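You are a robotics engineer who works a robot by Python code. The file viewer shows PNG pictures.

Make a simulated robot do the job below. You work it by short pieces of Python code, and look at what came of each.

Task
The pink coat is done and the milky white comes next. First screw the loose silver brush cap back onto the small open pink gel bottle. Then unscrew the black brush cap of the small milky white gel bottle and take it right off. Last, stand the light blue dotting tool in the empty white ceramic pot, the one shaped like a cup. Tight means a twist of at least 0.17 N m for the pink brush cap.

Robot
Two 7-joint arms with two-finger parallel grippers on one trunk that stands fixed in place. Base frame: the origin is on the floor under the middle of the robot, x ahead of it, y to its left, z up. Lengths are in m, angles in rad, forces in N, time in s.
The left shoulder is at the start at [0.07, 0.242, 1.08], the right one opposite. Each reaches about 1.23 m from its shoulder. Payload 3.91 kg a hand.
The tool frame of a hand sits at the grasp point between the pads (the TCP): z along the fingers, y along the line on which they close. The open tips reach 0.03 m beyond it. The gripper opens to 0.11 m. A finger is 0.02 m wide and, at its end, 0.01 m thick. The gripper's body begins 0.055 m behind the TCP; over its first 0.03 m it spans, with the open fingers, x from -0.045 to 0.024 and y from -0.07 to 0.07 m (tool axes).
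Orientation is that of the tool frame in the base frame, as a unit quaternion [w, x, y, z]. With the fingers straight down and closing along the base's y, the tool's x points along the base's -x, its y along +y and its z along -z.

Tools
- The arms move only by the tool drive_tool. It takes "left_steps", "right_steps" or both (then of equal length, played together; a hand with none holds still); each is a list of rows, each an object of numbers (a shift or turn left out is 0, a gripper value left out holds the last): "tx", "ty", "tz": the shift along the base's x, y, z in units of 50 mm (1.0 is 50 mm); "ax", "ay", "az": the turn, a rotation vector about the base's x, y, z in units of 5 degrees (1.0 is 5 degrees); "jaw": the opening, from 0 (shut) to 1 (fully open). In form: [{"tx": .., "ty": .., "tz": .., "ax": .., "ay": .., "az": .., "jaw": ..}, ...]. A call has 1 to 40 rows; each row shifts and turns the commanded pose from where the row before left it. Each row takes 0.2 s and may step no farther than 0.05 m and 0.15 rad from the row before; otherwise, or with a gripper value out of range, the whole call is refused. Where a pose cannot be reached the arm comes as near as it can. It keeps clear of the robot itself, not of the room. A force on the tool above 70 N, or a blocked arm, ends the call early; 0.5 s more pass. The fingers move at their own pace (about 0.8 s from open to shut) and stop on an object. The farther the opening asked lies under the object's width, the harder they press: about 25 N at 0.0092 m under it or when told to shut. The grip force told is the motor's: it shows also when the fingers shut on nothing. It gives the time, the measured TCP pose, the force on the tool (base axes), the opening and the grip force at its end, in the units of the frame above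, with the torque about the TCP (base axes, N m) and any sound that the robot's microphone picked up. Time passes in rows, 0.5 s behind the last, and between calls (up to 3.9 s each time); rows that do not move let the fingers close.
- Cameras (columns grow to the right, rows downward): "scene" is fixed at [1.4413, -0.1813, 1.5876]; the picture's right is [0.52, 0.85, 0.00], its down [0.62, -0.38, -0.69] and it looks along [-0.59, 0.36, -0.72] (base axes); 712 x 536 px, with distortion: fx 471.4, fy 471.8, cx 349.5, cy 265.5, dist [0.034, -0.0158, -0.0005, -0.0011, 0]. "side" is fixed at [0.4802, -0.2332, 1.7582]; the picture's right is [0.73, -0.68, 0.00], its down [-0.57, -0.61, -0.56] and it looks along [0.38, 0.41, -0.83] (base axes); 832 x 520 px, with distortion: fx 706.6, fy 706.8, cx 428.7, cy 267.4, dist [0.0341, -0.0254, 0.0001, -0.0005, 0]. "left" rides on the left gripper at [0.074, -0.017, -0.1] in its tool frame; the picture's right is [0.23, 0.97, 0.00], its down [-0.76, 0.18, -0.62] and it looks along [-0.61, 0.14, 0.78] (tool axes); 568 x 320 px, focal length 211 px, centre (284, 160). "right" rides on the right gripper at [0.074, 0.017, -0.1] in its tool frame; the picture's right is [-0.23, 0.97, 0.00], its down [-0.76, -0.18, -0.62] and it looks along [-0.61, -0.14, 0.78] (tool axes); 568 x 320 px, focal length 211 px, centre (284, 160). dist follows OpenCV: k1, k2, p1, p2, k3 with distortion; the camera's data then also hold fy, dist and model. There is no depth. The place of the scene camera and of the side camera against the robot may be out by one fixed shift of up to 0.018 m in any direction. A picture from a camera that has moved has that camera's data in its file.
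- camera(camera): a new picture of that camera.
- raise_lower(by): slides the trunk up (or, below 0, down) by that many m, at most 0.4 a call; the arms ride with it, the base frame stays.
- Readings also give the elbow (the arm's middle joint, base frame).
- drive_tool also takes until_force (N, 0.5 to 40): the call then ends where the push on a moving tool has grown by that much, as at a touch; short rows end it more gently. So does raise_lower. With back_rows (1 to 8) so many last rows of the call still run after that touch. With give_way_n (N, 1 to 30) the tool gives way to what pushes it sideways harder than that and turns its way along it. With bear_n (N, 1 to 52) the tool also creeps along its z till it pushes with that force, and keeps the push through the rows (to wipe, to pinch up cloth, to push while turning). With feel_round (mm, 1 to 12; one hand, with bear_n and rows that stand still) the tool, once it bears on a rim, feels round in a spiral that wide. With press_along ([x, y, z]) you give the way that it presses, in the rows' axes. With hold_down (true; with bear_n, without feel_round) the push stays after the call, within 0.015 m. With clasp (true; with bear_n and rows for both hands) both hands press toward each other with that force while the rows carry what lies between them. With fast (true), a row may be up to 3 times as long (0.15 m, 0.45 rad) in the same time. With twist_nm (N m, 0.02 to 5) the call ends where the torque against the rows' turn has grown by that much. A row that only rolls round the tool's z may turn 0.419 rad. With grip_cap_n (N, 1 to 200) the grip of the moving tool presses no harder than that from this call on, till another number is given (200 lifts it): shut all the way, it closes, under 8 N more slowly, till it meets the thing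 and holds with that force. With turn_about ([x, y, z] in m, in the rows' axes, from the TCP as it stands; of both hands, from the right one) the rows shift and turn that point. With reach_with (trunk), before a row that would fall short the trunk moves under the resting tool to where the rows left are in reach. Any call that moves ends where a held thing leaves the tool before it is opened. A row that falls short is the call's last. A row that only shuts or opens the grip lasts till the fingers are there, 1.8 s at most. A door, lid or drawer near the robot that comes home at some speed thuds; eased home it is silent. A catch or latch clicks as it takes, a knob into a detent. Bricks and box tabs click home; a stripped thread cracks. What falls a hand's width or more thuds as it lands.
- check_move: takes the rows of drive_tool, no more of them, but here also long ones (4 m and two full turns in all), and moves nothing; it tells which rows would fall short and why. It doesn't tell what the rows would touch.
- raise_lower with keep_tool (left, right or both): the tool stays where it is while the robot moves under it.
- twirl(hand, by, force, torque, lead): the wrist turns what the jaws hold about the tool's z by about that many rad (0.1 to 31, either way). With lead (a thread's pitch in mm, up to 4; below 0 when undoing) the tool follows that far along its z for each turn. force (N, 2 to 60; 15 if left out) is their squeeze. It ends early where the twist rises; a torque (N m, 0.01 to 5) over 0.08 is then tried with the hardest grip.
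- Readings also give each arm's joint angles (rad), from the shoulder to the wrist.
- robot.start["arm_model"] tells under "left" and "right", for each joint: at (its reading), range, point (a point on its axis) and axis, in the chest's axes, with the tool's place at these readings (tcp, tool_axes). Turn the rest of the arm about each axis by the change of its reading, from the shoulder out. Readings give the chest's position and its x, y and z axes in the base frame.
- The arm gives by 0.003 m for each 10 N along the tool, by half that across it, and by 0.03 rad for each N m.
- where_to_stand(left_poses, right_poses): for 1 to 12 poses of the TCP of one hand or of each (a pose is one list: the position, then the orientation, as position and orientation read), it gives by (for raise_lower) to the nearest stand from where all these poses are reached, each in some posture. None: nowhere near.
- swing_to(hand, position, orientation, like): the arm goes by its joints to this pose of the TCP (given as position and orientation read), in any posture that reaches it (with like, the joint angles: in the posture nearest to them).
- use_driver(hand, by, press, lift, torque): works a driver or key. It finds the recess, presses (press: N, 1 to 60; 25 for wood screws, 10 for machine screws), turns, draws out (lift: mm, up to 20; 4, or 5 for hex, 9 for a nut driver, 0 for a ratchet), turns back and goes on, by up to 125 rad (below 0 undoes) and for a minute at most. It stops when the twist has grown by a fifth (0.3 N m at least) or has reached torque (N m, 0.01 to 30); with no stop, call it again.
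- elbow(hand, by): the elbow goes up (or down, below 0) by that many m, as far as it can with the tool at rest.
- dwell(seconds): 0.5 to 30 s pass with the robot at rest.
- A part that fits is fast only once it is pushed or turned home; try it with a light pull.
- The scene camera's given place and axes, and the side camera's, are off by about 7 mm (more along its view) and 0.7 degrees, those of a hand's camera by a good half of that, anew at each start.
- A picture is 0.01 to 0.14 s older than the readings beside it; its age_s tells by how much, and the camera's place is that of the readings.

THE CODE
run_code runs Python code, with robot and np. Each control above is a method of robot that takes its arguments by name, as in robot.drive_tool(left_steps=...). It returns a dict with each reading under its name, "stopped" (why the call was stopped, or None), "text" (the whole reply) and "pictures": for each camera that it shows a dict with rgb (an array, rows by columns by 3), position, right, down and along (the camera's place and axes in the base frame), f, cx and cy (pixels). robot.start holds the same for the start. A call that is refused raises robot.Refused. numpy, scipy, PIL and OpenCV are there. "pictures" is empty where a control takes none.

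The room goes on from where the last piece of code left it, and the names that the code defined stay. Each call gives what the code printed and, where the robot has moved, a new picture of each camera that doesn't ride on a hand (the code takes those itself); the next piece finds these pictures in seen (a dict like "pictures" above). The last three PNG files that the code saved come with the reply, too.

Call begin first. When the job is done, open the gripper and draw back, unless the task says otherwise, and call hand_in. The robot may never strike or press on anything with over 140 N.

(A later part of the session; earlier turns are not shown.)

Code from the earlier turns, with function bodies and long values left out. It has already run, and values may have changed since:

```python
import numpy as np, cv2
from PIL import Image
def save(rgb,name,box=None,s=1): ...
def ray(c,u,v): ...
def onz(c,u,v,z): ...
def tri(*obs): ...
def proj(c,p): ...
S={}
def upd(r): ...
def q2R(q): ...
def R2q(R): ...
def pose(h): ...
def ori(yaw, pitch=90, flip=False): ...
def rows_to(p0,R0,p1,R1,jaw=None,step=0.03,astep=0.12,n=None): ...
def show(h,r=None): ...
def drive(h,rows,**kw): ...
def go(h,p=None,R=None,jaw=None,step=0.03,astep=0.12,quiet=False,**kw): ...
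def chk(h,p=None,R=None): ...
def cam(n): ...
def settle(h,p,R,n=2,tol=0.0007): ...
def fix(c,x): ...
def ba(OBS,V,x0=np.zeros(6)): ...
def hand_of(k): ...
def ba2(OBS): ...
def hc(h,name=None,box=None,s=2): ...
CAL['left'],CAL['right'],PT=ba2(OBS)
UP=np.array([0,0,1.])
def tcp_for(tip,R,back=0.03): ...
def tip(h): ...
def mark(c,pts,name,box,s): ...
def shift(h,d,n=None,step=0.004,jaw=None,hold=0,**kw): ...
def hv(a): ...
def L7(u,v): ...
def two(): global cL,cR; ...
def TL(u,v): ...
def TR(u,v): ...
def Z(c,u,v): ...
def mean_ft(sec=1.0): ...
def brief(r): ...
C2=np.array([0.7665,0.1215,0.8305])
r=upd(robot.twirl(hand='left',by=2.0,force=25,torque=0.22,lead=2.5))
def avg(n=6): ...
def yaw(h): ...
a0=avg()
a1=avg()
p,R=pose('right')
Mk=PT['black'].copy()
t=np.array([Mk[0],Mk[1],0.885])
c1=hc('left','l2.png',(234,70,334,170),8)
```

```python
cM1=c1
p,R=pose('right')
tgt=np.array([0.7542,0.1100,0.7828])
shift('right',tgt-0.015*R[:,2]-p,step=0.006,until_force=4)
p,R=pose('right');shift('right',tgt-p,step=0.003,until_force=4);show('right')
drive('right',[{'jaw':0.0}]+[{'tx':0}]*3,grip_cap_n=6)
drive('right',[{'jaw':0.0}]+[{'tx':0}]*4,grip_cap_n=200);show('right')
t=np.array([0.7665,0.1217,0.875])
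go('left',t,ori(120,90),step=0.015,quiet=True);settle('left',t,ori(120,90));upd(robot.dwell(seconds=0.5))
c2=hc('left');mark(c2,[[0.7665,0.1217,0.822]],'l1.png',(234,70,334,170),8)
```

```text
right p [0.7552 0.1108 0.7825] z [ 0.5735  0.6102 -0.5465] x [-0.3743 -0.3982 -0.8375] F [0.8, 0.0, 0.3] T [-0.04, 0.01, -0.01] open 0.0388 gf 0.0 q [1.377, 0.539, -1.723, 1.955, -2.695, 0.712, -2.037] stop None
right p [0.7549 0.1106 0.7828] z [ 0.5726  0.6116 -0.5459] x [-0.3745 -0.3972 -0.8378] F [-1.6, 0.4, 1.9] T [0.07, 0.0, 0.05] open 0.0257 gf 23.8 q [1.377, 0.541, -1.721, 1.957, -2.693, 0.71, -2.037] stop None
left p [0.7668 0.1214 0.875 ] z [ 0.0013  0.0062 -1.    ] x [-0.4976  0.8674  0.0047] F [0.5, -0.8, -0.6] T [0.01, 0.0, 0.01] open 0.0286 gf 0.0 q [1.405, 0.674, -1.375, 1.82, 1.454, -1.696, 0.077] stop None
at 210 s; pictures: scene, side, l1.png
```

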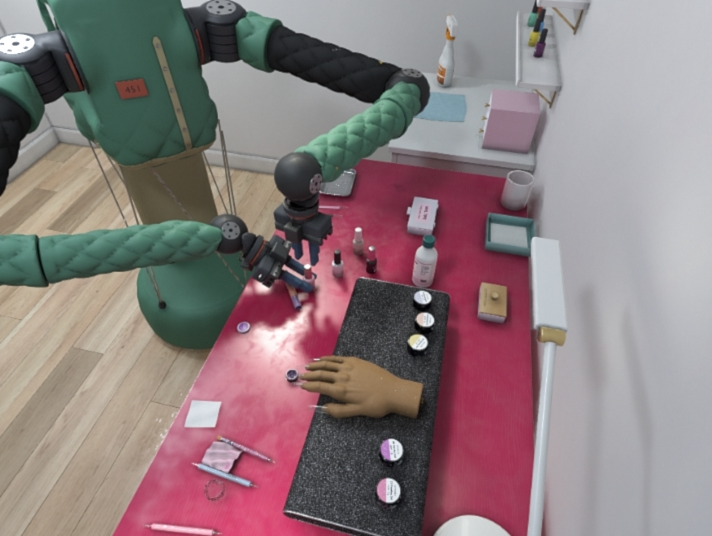

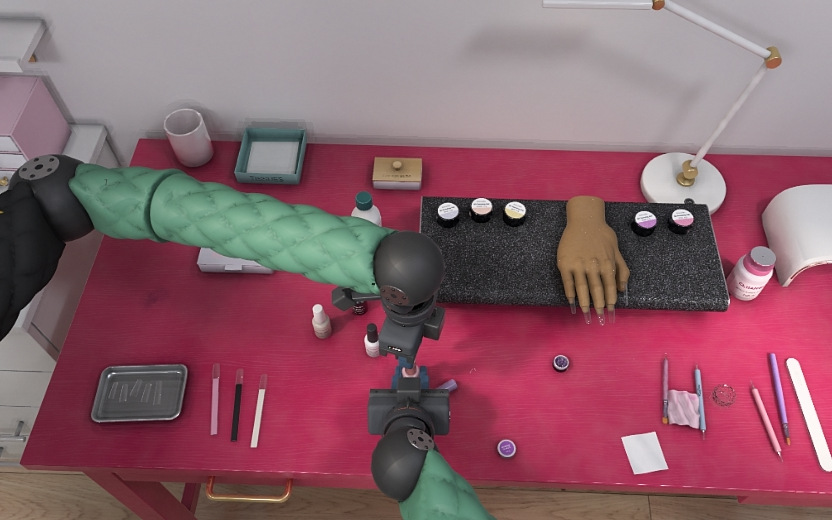

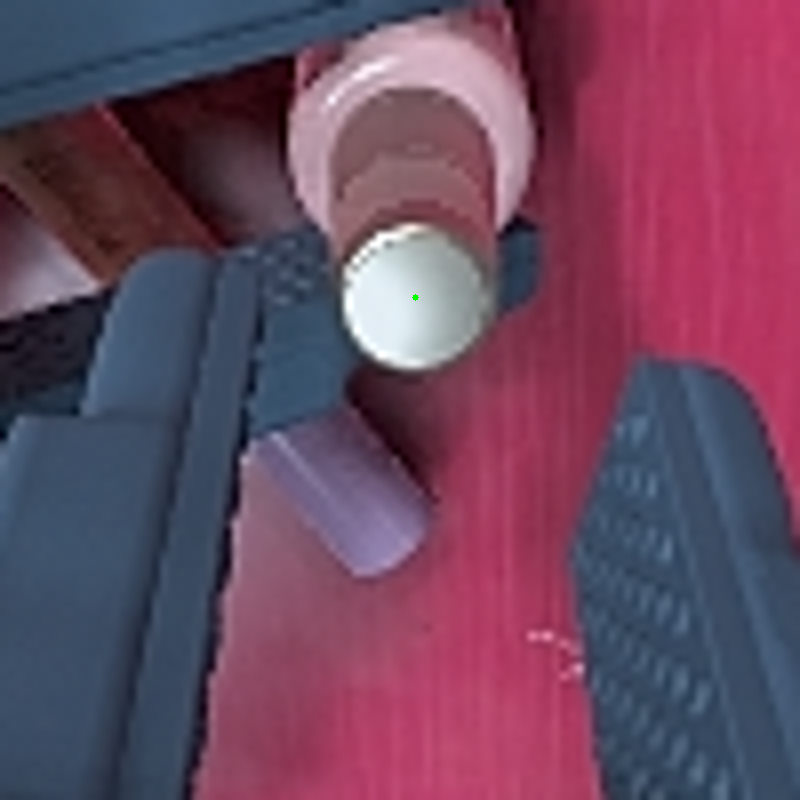

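```python
p,R=pose('left');shift('left',np.array([0.7666,0.1219,0.830])-p,step=0.005,until_force=4,hold=0);show('left')
drive('left',[{'jaw':0.0}]+[{'tx':0}]*3,grip_cap_n=8)
drive('left',[{'jaw':0.0}]+[{'tx':0}]*4,grip_cap_n=200)
a0=avg(4);print('shut',a0,S['left_grasp_force'],yaw('left'))
for i in range(16):
    r=drive('left',[{'az':-0.1},{'tx':0}])
    if 'sound' in r['text']: print(r['text'])
    a=avg(4);tz=a['left'][1][2]
    print(i,round(yaw('left'),1),round(tz,3),a['left'][0],a['right'][1])
    if tz>0.24: break
cR=hc('right','l2.png',(234,110,334,220),8)
```

```text
left p [0.7664 0.1203 0.8307] z [-0.0015  0.0055 -1.    ] x [-0.4976  0.8674  0.0055] F [-0.7, 0.4, 0.5] T [0.0, -0.04, 0.0] open 0.0286 gf 0.0 q [1.356, 0.675, -1.395, 1.819, 1.405, -1.655, 0.072] stop None
shut {'left': (array([-0.8  ,  0.825, -0.125]), array([0.0275, 0.005 , 0.    ])), 'right': (array([ 0.425, -0.575,  2.65 ]), array([ 0.0325, -0.0175, -0.0075]))} 25.0 119.89929633747073
0 119.9 0.002 [ 0.8 -0.5  1.6] [ 0.0225 -0.0575  0.0075]
1 119.2 0.132 [ 0.75  -0.625  3.825] [ 0.0275 -0.0575 -0.11  ]
2 118.9 0.115 [-0.15  0.8   3.8 ] [ 0.06   -0.0025 -0.12  ]
3 118.4 0.125 [-1.625  0.525  4.475] [ 0.0875  0.01   -0.125 ]
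4 117.7 0.118 [-1.375  0.425  4.3  ] [ 0.0725 -0.065  -0.1325]
5 117.2 0.108 [-1.3    0.425  2.025] [ 0.075  -0.0125 -0.1175]
6 116.8 0.088 [-2.15   0.875  4.2  ] [ 0.0775  0.02   -0.13  ]
7 116.2 0.115 [0.125 0.175 3.425] [ 0.0175 -0.0775 -0.14  ]
8 115.8 0.125 [0.6  0.15 3.35] [ 0.0175 -0.0675 -0.1225]
9 115.4 0.092 [ 1.675 -0.575  1.8  ] [-0.015 -0.075 -0.1  ]
10 114.7 0.1 [ 1.375 -0.6    1.625] [ 0.0125 -0.075  -0.095 ]
11 114.3 0.09 [1.65  0.125 1.65 ] [ 0.035  -0.0675 -0.0725]
12 113.9 0.07 [ 2.325 -0.4    2.125] [ 0.0025 -0.0575 -0.0425]
13 113.3 0.073 [ 2.275 -1.025  2.375] [ 0.0175 -0.0625 -0.045 ]
14 112.6 0.07 [-0.2   0.3   1.85] [ 0.07   -0.0225 -0.05  ]
15 112.2 0.053 [-1.325  0.7    1.425] [ 0.0725 -0.0175 -0.075 ]
at 258 s; pictures: scene, side, l2.png
```

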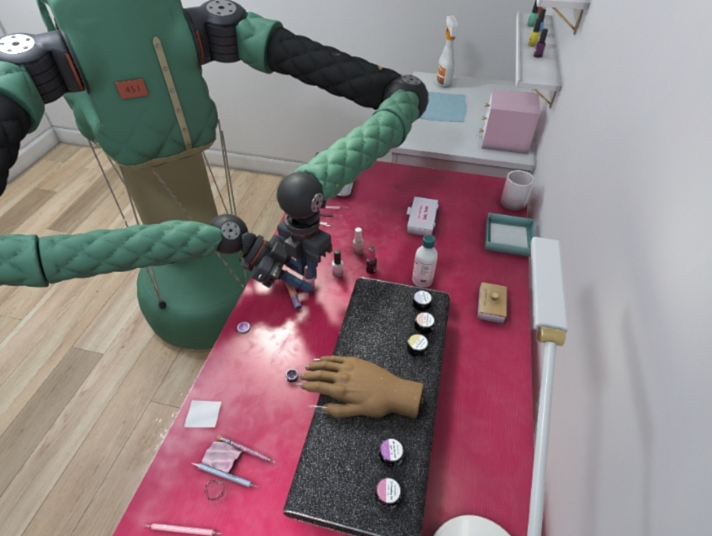

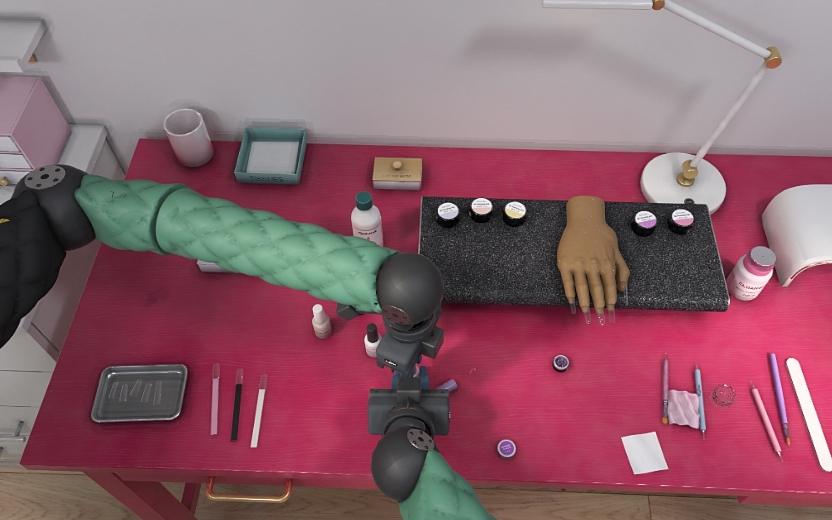

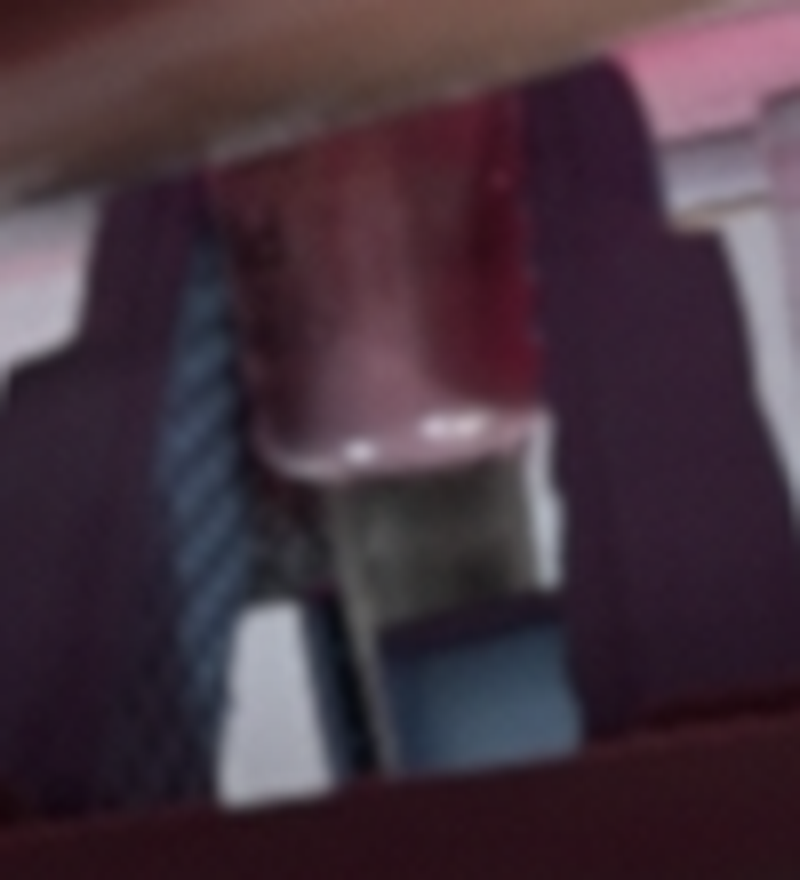

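```python
show('left');show('right')
ims=[]
def grab():
    c=hc('left');return c
cA=grab();cRa=hc('right')
for i in range(12):
    r=drive('left',[{'az':-0.5}],twist_nm=0.26)
    ex=[l for l in r['text'].split('\n') if not l.startswith(('left','right','time','trunk','chest'))]
    print(i,round(yaw('left'),1),S['left_torque'][2],S['right_torque'][2],S['left_opening'],S['right_opening'],S['left_force'],S['left_position'],ex)
    if r['stopped'] or S['left_torque'][2]>0.26: break
cB=grab();cRb=hc('right')
def pair(a,b,box,s,name):
    A_=Image.fromarray(a['rgb']).crop(box);B_=Image.fromarray(b['rgb']).crop(box);w,h=A_.width*s,A_.height*s
    im=Image.new('RGB',(2*w,h));im.paste(A_.resize((w,h),Image.BICUBIC),(0,0));im.paste(B_.resize((w,h),Image.BICUBIC),(w,0));im.save(name)
pair(cA,cB,(254,70,324,165),9,'l1.png');pair(cRa,cRb,(250,110,320,200),9,'l2.png')
```

```text
left p [0.7669 0.1212 0.8302] z [-0.0016  0.0083 -1.    ] x [-0.3774  0.926   0.0083] F [-1.1, 1.2, 0.9] T [0.03, 0.04, 0.05] open 0.0165 gf 24.8 q [1.368, 0.675, -1.408, 1.815, 1.414, -1.646, -0.063] stop None
right p [0.7561 0.1107 0.7831] z [ 0.5715  0.6114 -0.5473] x [-0.3757 -0.3979 -0.837 ] F [1.6, -0.4, 1.5] T [0.08, -0.06, -0.08] open 0.0256 gf 23.2 q [1.382, 0.539, -1.726, 1.957, -2.695, 0.71, -2.028] stop None
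0 109.7 0.05 -0.11 0.0162 0.0256 [1.6, 0.6, 2.5] [0.7665, 0.1215, 0.8302] []
1 107.4 0.02 -0.05 0.0159 0.0256 [-0.4, 0.1, 1.9] [0.7667, 0.1213, 0.8302] []
2 104.8 0.06 -0.07 0.0158 0.0256 [1.4, -0.6, 1.2] [0.7666, 0.1213, 0.8302] []
3 102.7 0.09 -0.12 0.0158 0.0256 [2.3, -0.7, 1.7] [0.7664, 0.1216, 0.8302] []
4 99.8 0.18 -0.17 0.0158 0.0256 [-0.3, 0.9, 2.1] [0.7665, 0.1213, 0.8302] []
5 97.7 0.3 -0.27 0.0159 0.0256 [-1.5, 0.6, 0.7] [0.7668, 0.1213, 0.8302] []
at 261 s; pictures: scene, side, l1.png, l2.png
```

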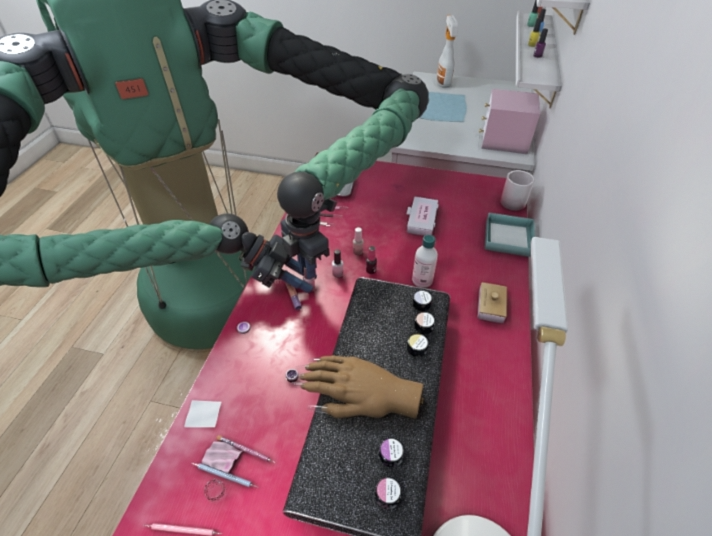

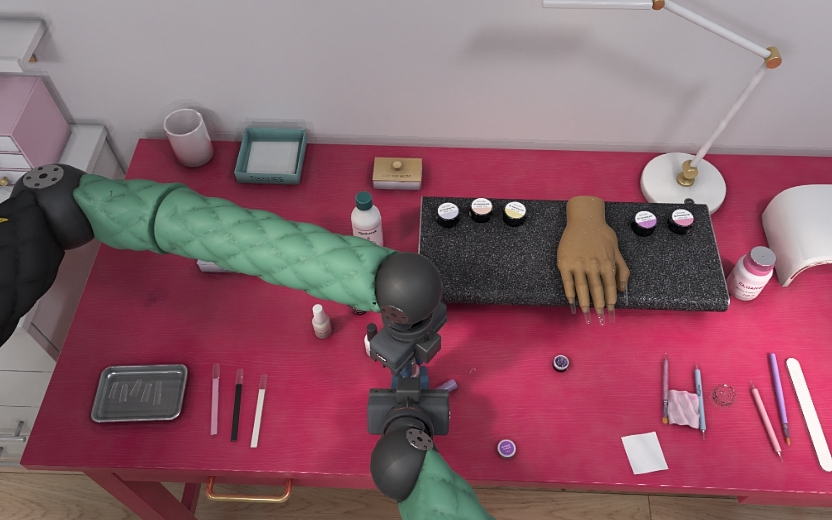

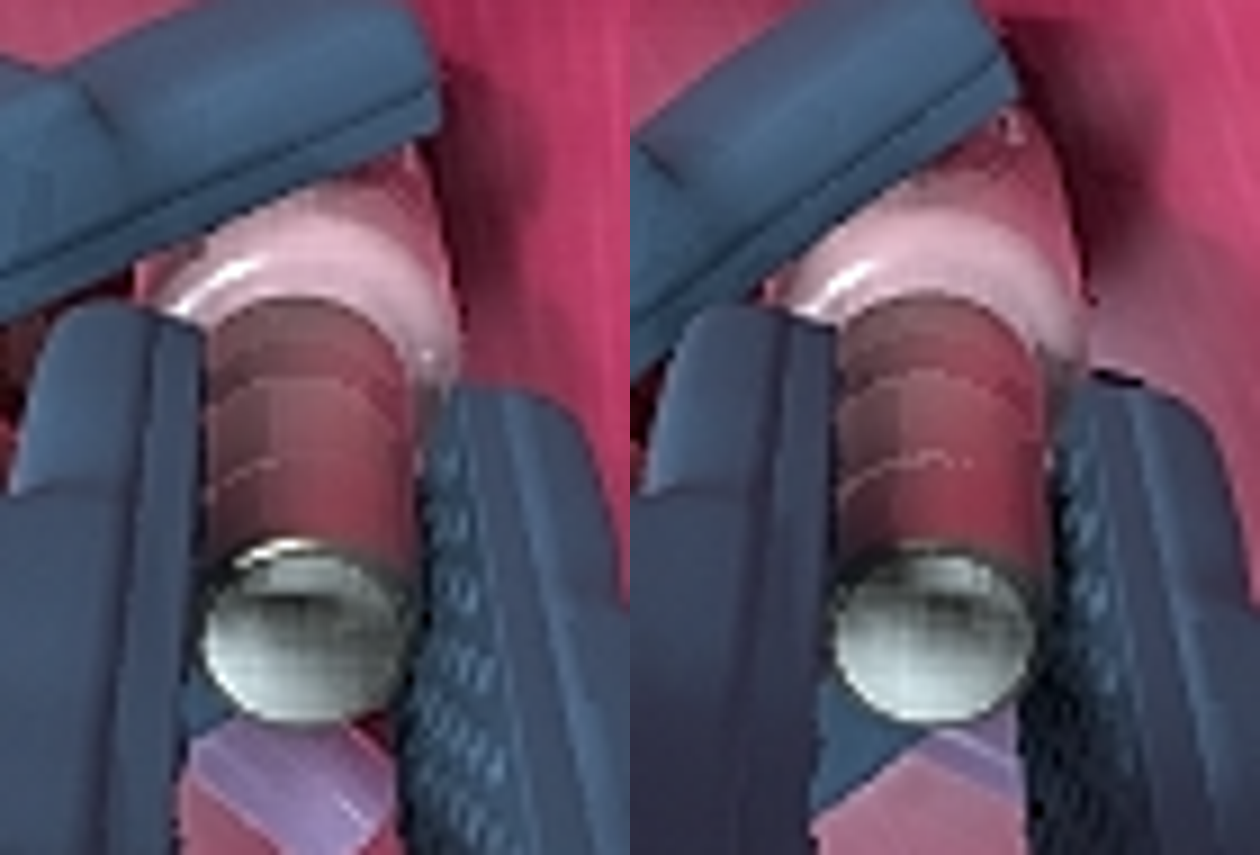

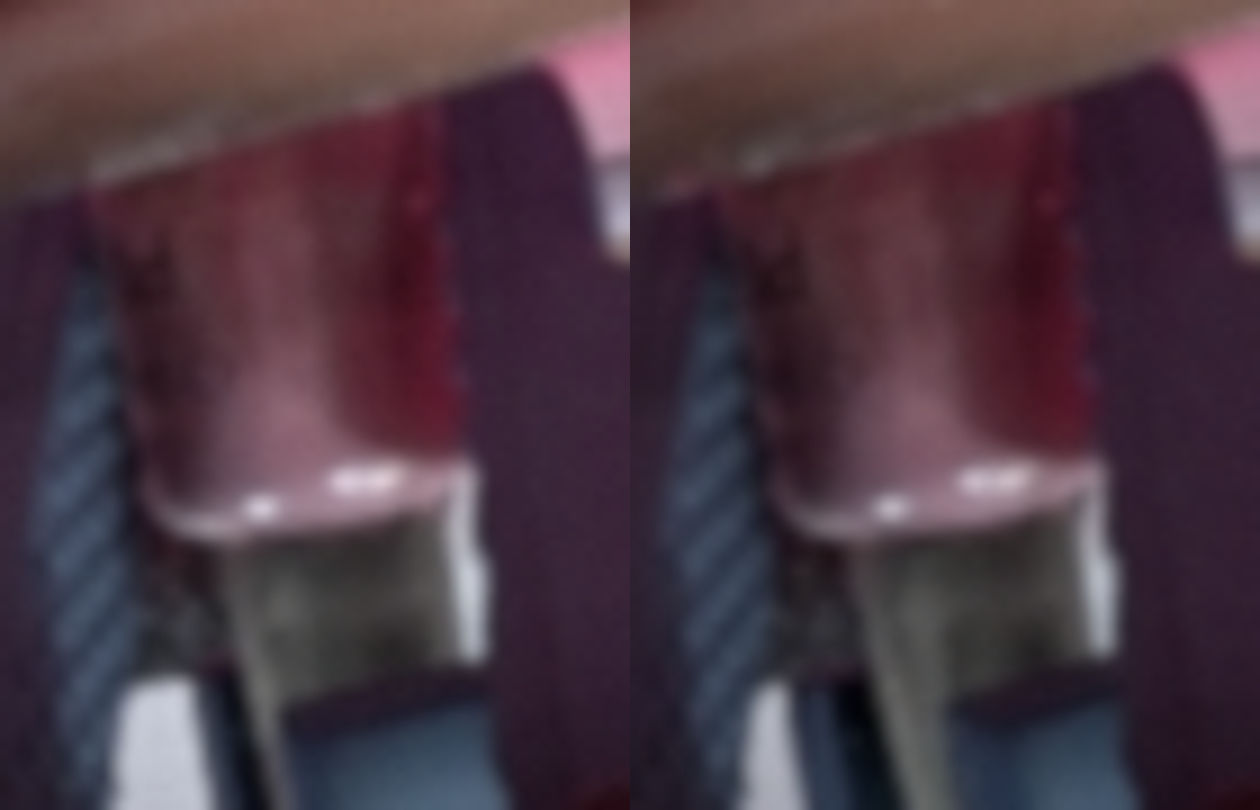

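```python
print(avg(4))
drive('left',[{'jaw':0.26},{'tx':0},{'tx':0}])
shift('left',[0,0,0.06],step=0.012)
drive('right',[{'jaw':0.28},{'jaw':0.35},{'tx':0},{'tx':0}])
p,R=pose('right')
shift('right',-0.06*R[:,2]+0.012*UP,step=0.008);show('right')
cR=hc('right','l1.png',(184,20,384,200),5)
t=np.array([Mk[0],Mk[1],0.885])
go('left',t,ori(47,90),step=0.015,quiet=True);settle('left',t,ori(47,90));upd(robot.dwell(seconds=0.5))
cM2=hc('left','l2.png',(234,70,334,170),8)
for hd in (15,20,25):
    Rm=ori(hd,35,True); pm=np.array([Mk[0],Mk[1],0.770])-0.022*Rm[:,2]
    p,R=pose('right')
    rows=rows_to(p,R,pm-0.07*Rm[:,2]+[0,0,0.02],Rm)+rows_to(pm-0.07*Rm[:,2]+[0,0,0.02],Rm,pm,Rm)
    print(hd,robot.check_move(right_steps=rows)['text'])
```

```text
{'left': (array([-1.575, -0.15 ,  2.175]), array([0.0025, 0.025 , 0.2725])), 'right': (array([0.525, 0.425, 1.55 ]), array([ 0.06  ,  0.0175, -0.27  ]))}
right p [0.7208 0.073  0.829 ] z [ 0.5715  0.6114 -0.5473] x [-0.3757 -0.3979 -0.837 ] F [-0.7, -0.2, 0.4] T [-0.03, 0.02, 0.0] open 0.0384 gf 0.0 q [1.429, 0.63, -1.717, 2.091, -2.653, 0.756, -2.033] stop None
left p [0.7593 0.201  0.8831] z [ 0.0026 -0.001  -1.    ] x [0.6816 0.7317 0.001 ] F [0.0, 1.2, 0.5] T [0.02, 0.01, -0.01] open 0.0288 gf 0.0 q [1.408, 0.812, -1.37, 1.868, 1.48, -1.677, -1.285] stop None
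15 every row is in reach
20 every row is in reach
25 every row is in reach
at 273 s; pictures: scene, side, l1.png, l2.png
```

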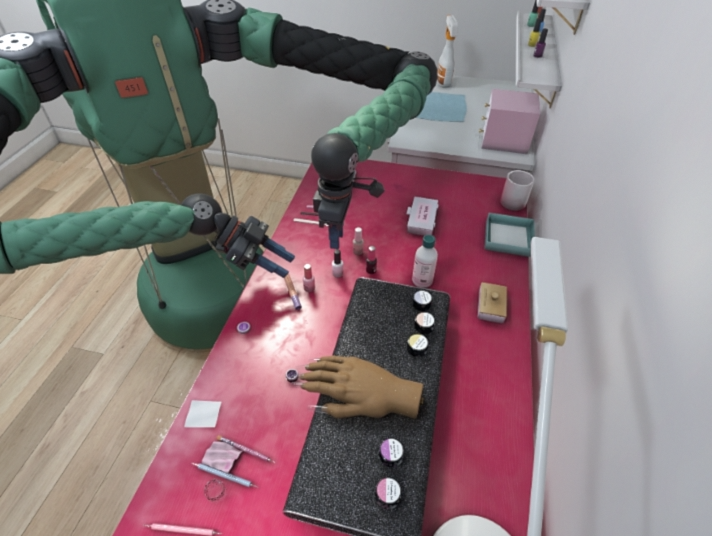

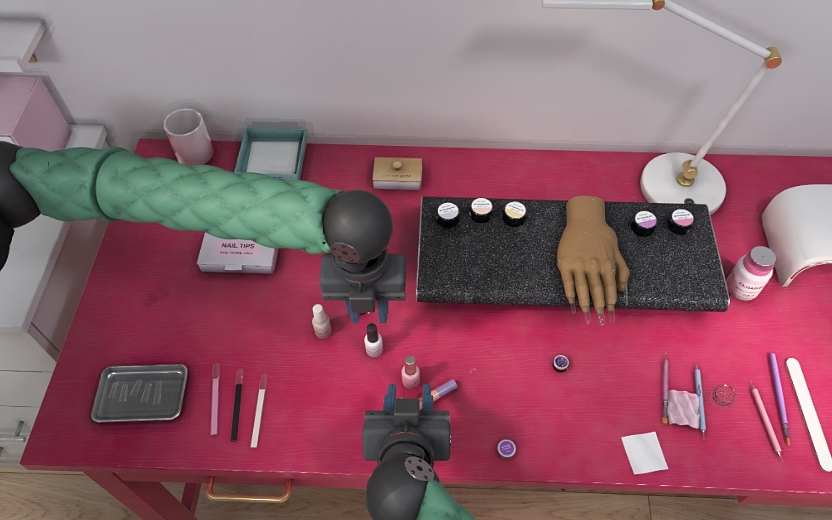

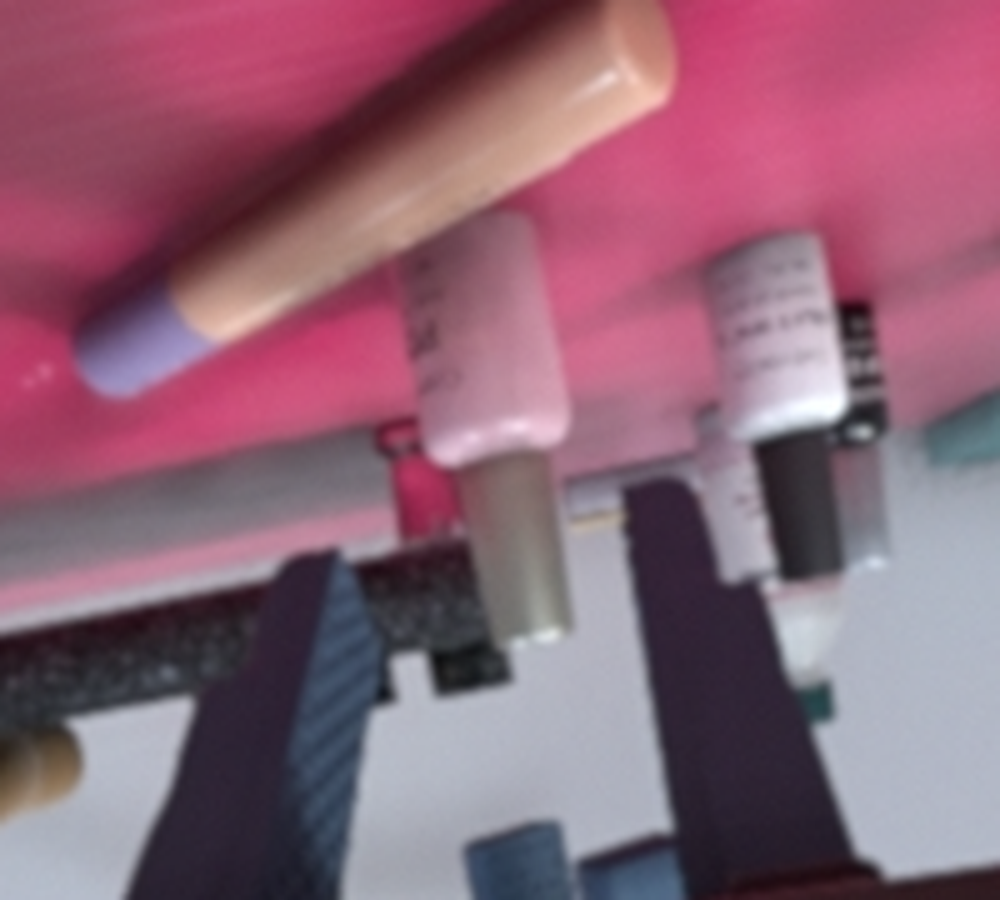

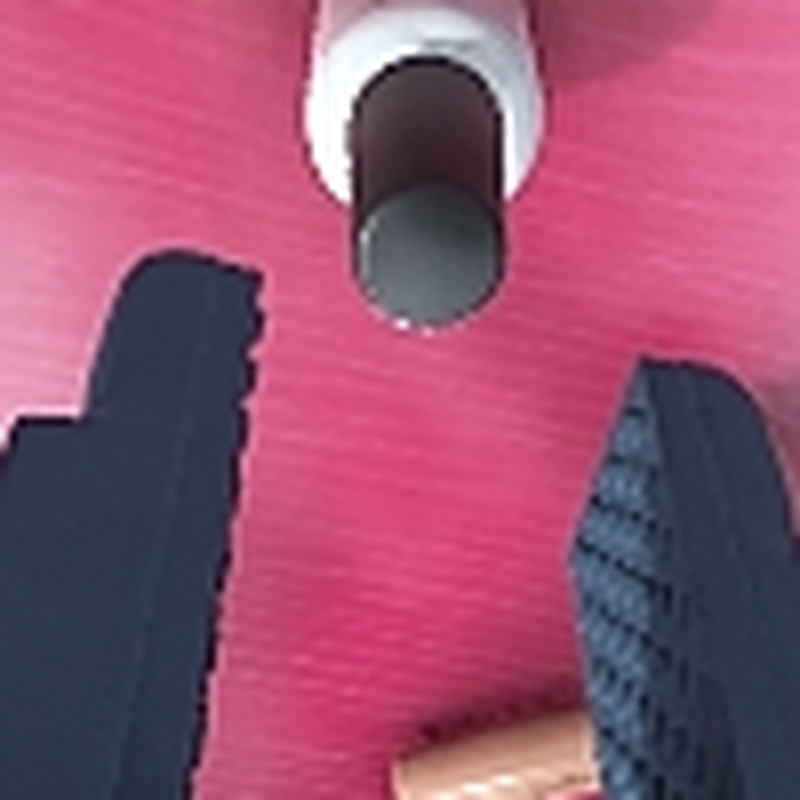

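```python
mt,e=tri(Z(cM1,414,246),Z(cM2,429,256));print(mt,e)
print('shoulder',tri(Z(cM1,413,100),Z(cM2,424,113)))
shift('left',[0,0,0.03],step=0.015)
p,R=pose('right')
go('right',p-0.05*hv(47)+0.025*UP,R,step=0.015,quiet=True)
Rm=ori(20,35,True); M=np.array([mt[0],mt[1],0.7705]); pm=M-0.022*Rm[:,2]
print('cam',pm+Rm@[0.077,0.02,-0.1])
pre=pm-0.08*Rm[:,2]+[0,0,0.02]
go('right',pre,Rm,step=0.015,astep=0.06,jaw=0.4)
go('right',pm-0.035*Rm[:,2],Rm,step=0.008,quiet=True);settle('right',pm-0.035*Rm[:,2],Rm,n=1)
cR=hc('right');mark(cR,[M,[M[0],M[1],0.75],[M[0],M[1],0.82]],'l1.png',(134,20,434,200),4)
cL=hc('left','l2.png',s=2)
```

```text
[0.761  0.202  0.8234] [0.0008, 0.0008]
shoulder (array([0.7609, 0.2021, 0.7819]), [0.001, 0.001])
cam [0.6188 0.1715 0.7774]
right p [0.6804 0.1722 0.846 ] z [ 0.773   0.2839 -0.5673] x [-0.5333 -0.1934 -0.8235] F [-0.5, -1.1, -0.6] T [-0.03, 0.0, 0.04] open 0.0444 gf 0.0 q [1.356, 0.328, -1.625, 2.08, -2.78, 1.431, -1.656] stop None
right p [0.7144 0.1868 0.8041] z [ 0.7675  0.2778 -0.5777] x [-0.5396 -0.2064 -0.8162] F [-0.6, 0.6, -0.4] T [0.03, -0.02, 0.02] open 0.0444 gf 0.0 q [1.337, 0.3, -1.649, 1.972, -2.796, 1.354, -1.676] stop None
at 280 s; pictures: scene, side, l1.png, l2.png
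```

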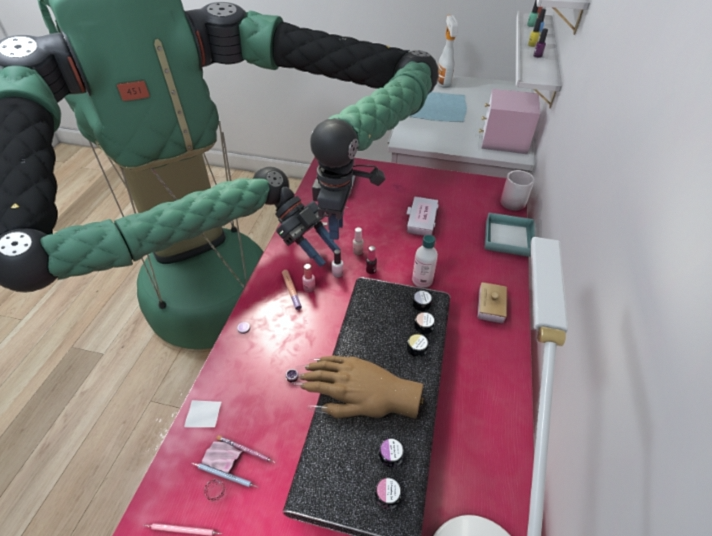

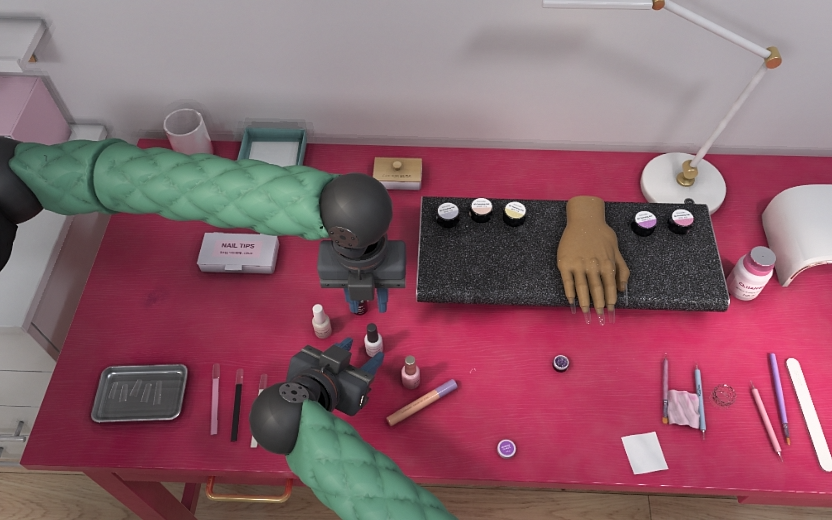

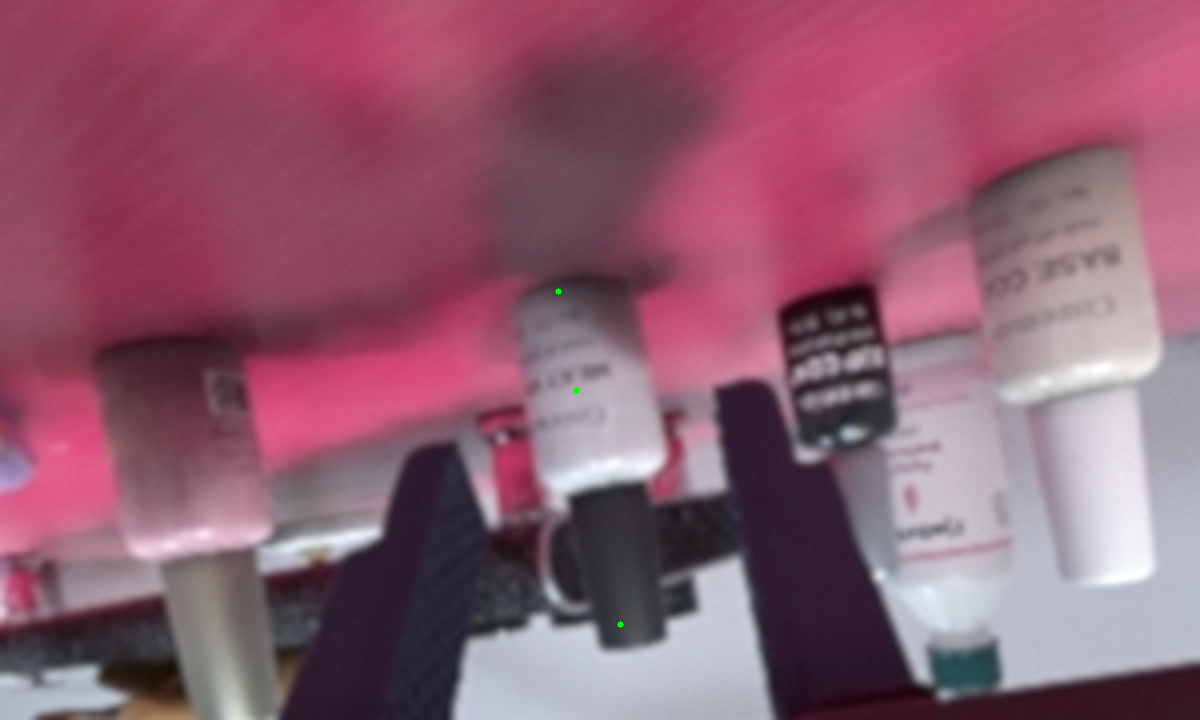

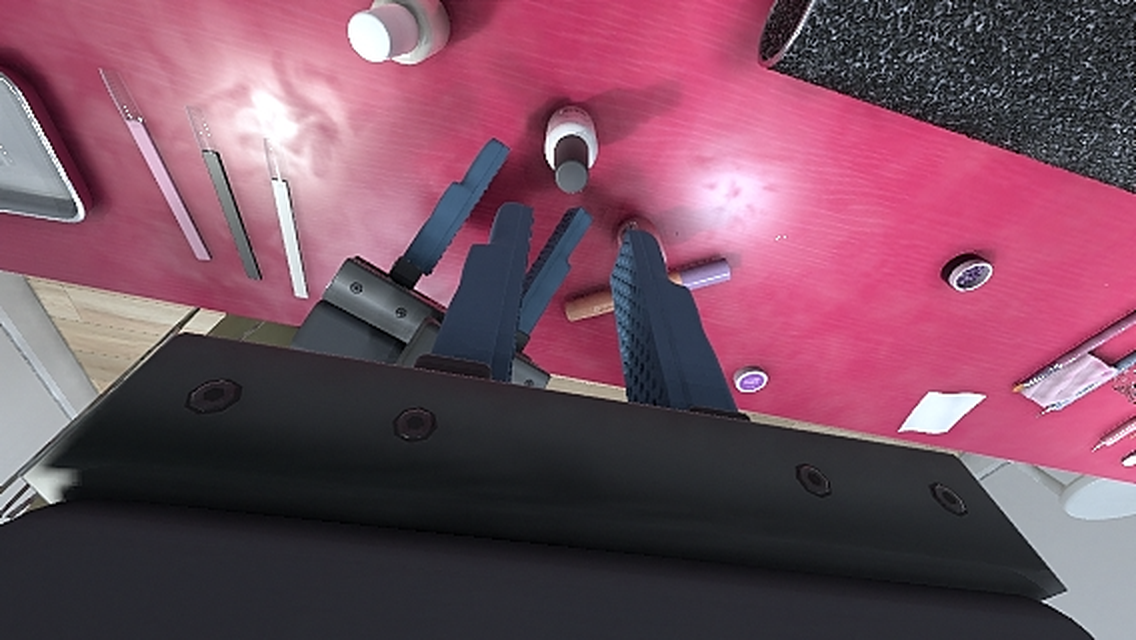

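```python
p,R=pose('right')
shift('right',pm-p,step=0.003,until_force=4);show('right')
p,R=pose('right');print('lat',(mt-p)@R[:,1])
drive('right',[{'jaw':0.0}]+[{'tx':0}]*3,grip_cap_n=6);show('right')
drive('right',[{'jaw':0.0}]+[{'tx':0}]*4,grip_cap_n=200);show('right')
cR=hc('right','l3.png',(184,60,384,240),4)
t=np.array([mt[0],mt[1],0.875])
go('left',t,ori(20,90),step=0.012,quiet=True);settle('left',t,ori(20,90));upd(robot.dwell(seconds=0.5))
c1=hc('left','l1.png',(234,70,334,170),8)
go('left',t,ori(110,90),quiet=True);settle('left',t,ori(110,90));upd(robot.dwell(seconds=0.5))
c2=hc('left','l2.png',(234,70,334,170),8)
```

```text
right p [0.746  0.1973 0.7836] z [ 0.7667  0.2812 -0.5772] x [-0.5398 -0.2046 -0.8166] F [0.2, 0.3, -0.6] T [-0.03, 0.0, -0.01] open 0.0444 gf 0.0 q [1.326, 0.279, -1.66, 1.887, -2.805, 1.293, -1.688] stop None
lat -0.0009810287837497978
right p [0.7461 0.1963 0.7847] z [ 0.7675  0.2786 -0.5773] x [-0.5402 -0.2038 -0.8165] F [0.5, -0.6, 2.0] T [0.01, -0.06, 0.0] open 0.0263 gf 6.0 q [1.326, 0.279, -1.658, 1.888, -2.803, 1.293, -1.686] stop None
right p [0.7461 0.1963 0.7847] z [ 0.7675  0.2786 -0.5773] x [-0.5402 -0.2038 -0.8165] F [-1.0, 0.3, 2.2] T [0.01, -0.03, 0.0] open 0.0259 gf 23.6 q [1.326, 0.279, -1.658, 1.888, -2.803, 1.293, -1.688] stop None
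left p [0.7617 0.2024 0.8754] z [-0.002  -0.0004 -1.    ] x [ 0.9366  0.3503 -0.002 ] F [0.4, -0.1, -0.3] T [0.0, -0.01, 0.01] open 0.0288 gf 0.1 q [1.405, 0.808, -1.37, 1.861, 1.475, -1.676, -1.749] stop None
left p [0.7615 0.2019 0.8747] z [-0.0051 -0.0038 -1.    ] x [-0.337   0.9415 -0.0018] F [0.5, 0.0, 0.4] T [-0.03, 0.01, 0.02] open 0.0288 gf 0.0 q [1.372, 0.801, -1.321, 1.859, 1.464, -1.709, -0.195] stop None
at 294 s; pictures: scene, side, l3.png, l1.png, l2.png
```

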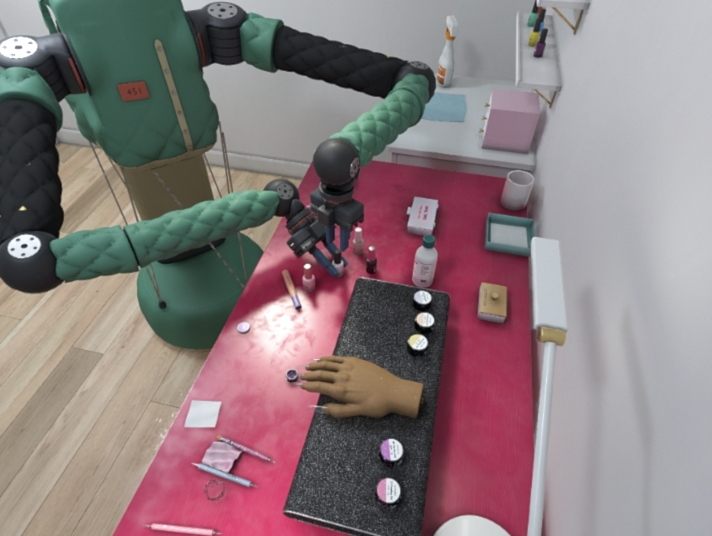

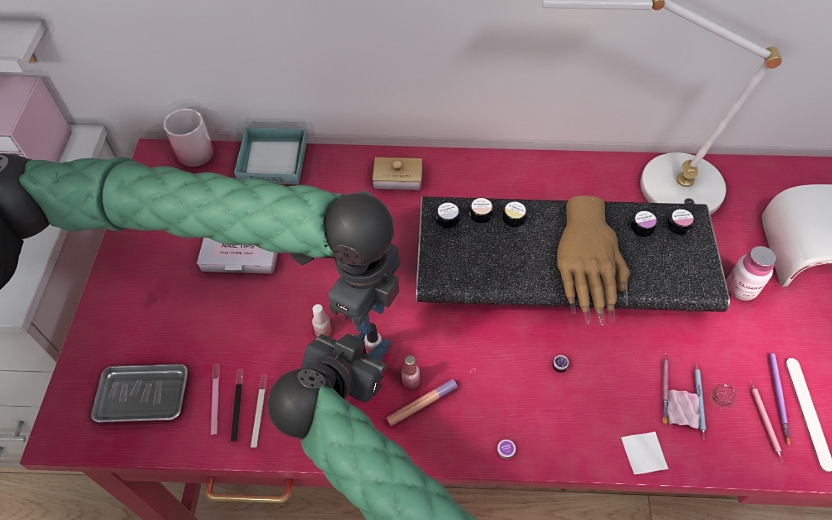

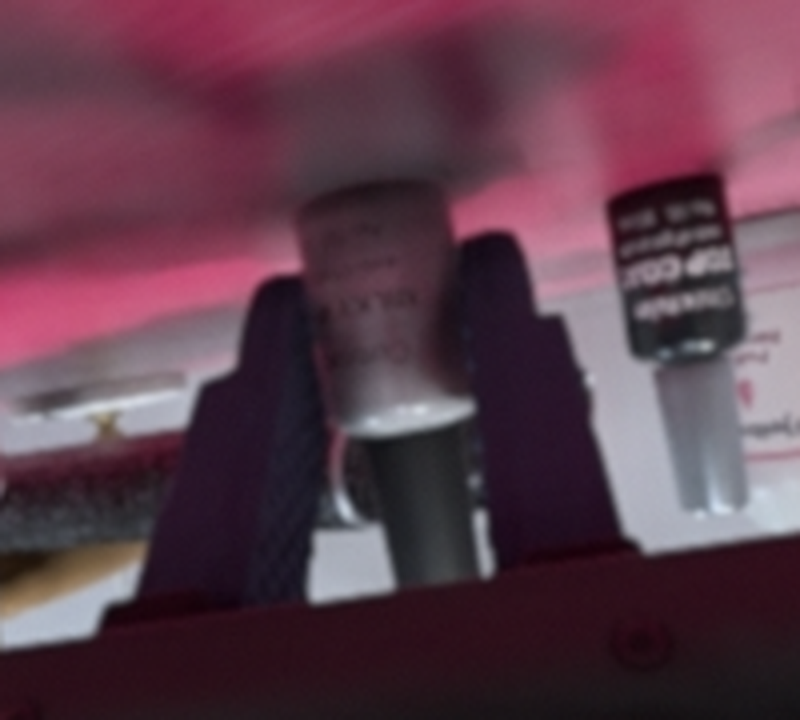

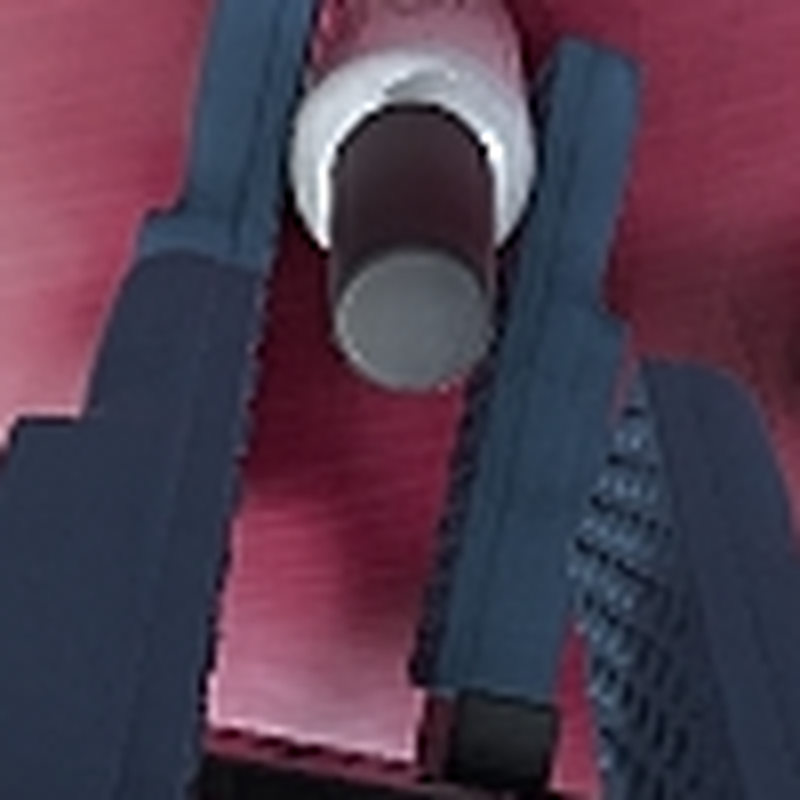

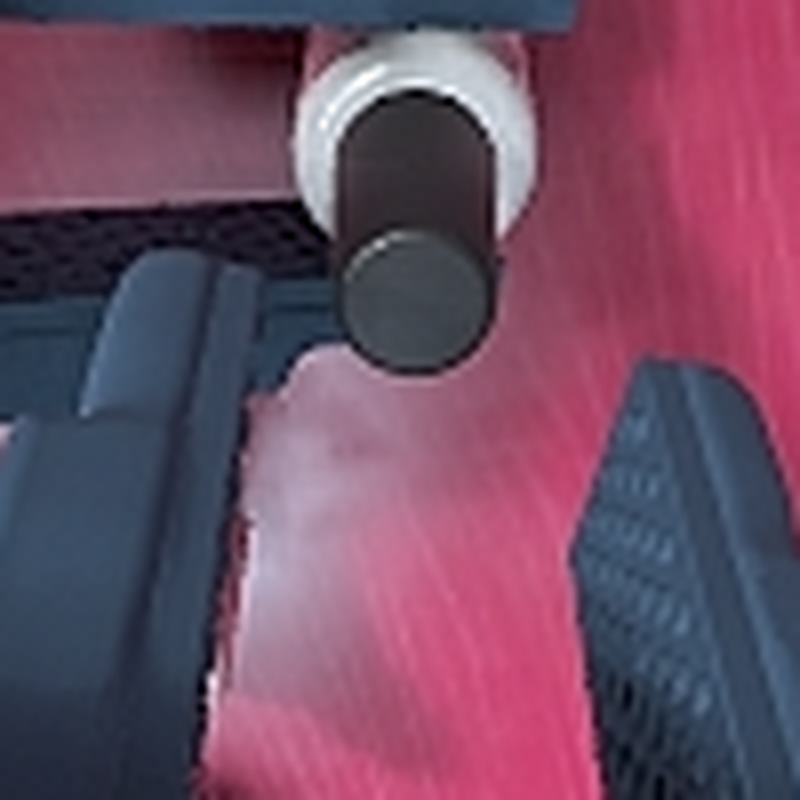

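```python
mt2,e=tri(Z(c1,412,319),Z(c2,416,303));print(mt2,e)
upd(robot.elbow(hand='left',by=0.06));print(S['left_elbow'])
t=np.array([mt2[0],mt2[1],0.862]);R60=ori(40,90)
go('left',t,R60,jaw=0.24,quiet=True);settle('left',t,R60)
p,R=pose('left');shift('left',np.array([mt2[0],mt2[1],0.832])-p,step=0.004,until_force=4);show('left')
drive('left',[{'jaw':0.0}]+[{'tx':0}]*3,grip_cap_n=8)
drive('left',[{'jaw':0.0}]+[{'tx':0}]*3,grip_cap_n=200)
print(avg(2),S['left_opening'])
cRa=hc('right')
r=upd(robot.twirl(hand='left',by=-3.0,force=40,lead=-2.5));brief(r);print(S['left_elbow'])
cRb=hc('right');pair(cRa,cRb,(250,95,320,215),8,'l2.png')
```

```text
[0.7606 0.2012 0.8224] [0.0001, 0.0001]
[0.4653, 0.6092, 1.0631]
left p [0.7624 0.2009 0.8622] z [-0.0005 -0.0044 -1.    ] x [ 0.7646  0.6446 -0.0033] F [0.1, 0.9, 0.4] T [0.01, 0.0, 0.02] open 0.0259 gf 0.0 q [1.482, 0.815, -1.513, 1.859, 1.501, -1.574, -1.4] stop None
left p [0.7583 0.1991 0.8322] z [-0.0005 -0.0044 -1.    ] x [ 0.7646  0.6446 -0.0033] F [0.8, -0.4, 0.0] T [-0.02, 0.0, -0.02] open 0.0259 gf 0.0 q [1.445, 0.813, -1.525, 1.859, 1.466, -1.546, -1.396] stop None
{'left': (array([-3.05,  0.95,  0.05]), array([ 0.11 ,  0.165, -0.005])), 'right': (array([ 2.25, -1.3 ,  0.15]), array([-0.01 , -0.035,  0.015]))} 0.0162
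time: 320.5
left_position: [0.7635, 0.2037, 0.8326]
left_orientation: [0.004, -0.263, 0.965, 0.001]
left_force: [0.0, 0.6, -0.5]
left_mean force: [0.07, 0.33, 0.28]
left_torque: [0.0, 0.01, -0.02]
left_opening: 0.0257
left_grasp_force: 0.1
right_position: [0.7453, 0.1967, 0.7852]
right_orientation: [0.452, -0.155, 0.875, 0.077]
right_force: [0.4, 0.6, -0.8]
right_mean force: [0.09, -0.28, 0.15]
right_torque: [0.0, 0.01, 0.0]
right_opening: 0.0258
right_grasp_force: 23.3
fingers rolled: -3.002
strokes: 3
[0.46, 0.6048, 0.9879]
at 321 s; pictures: scene, side, l2.png
```

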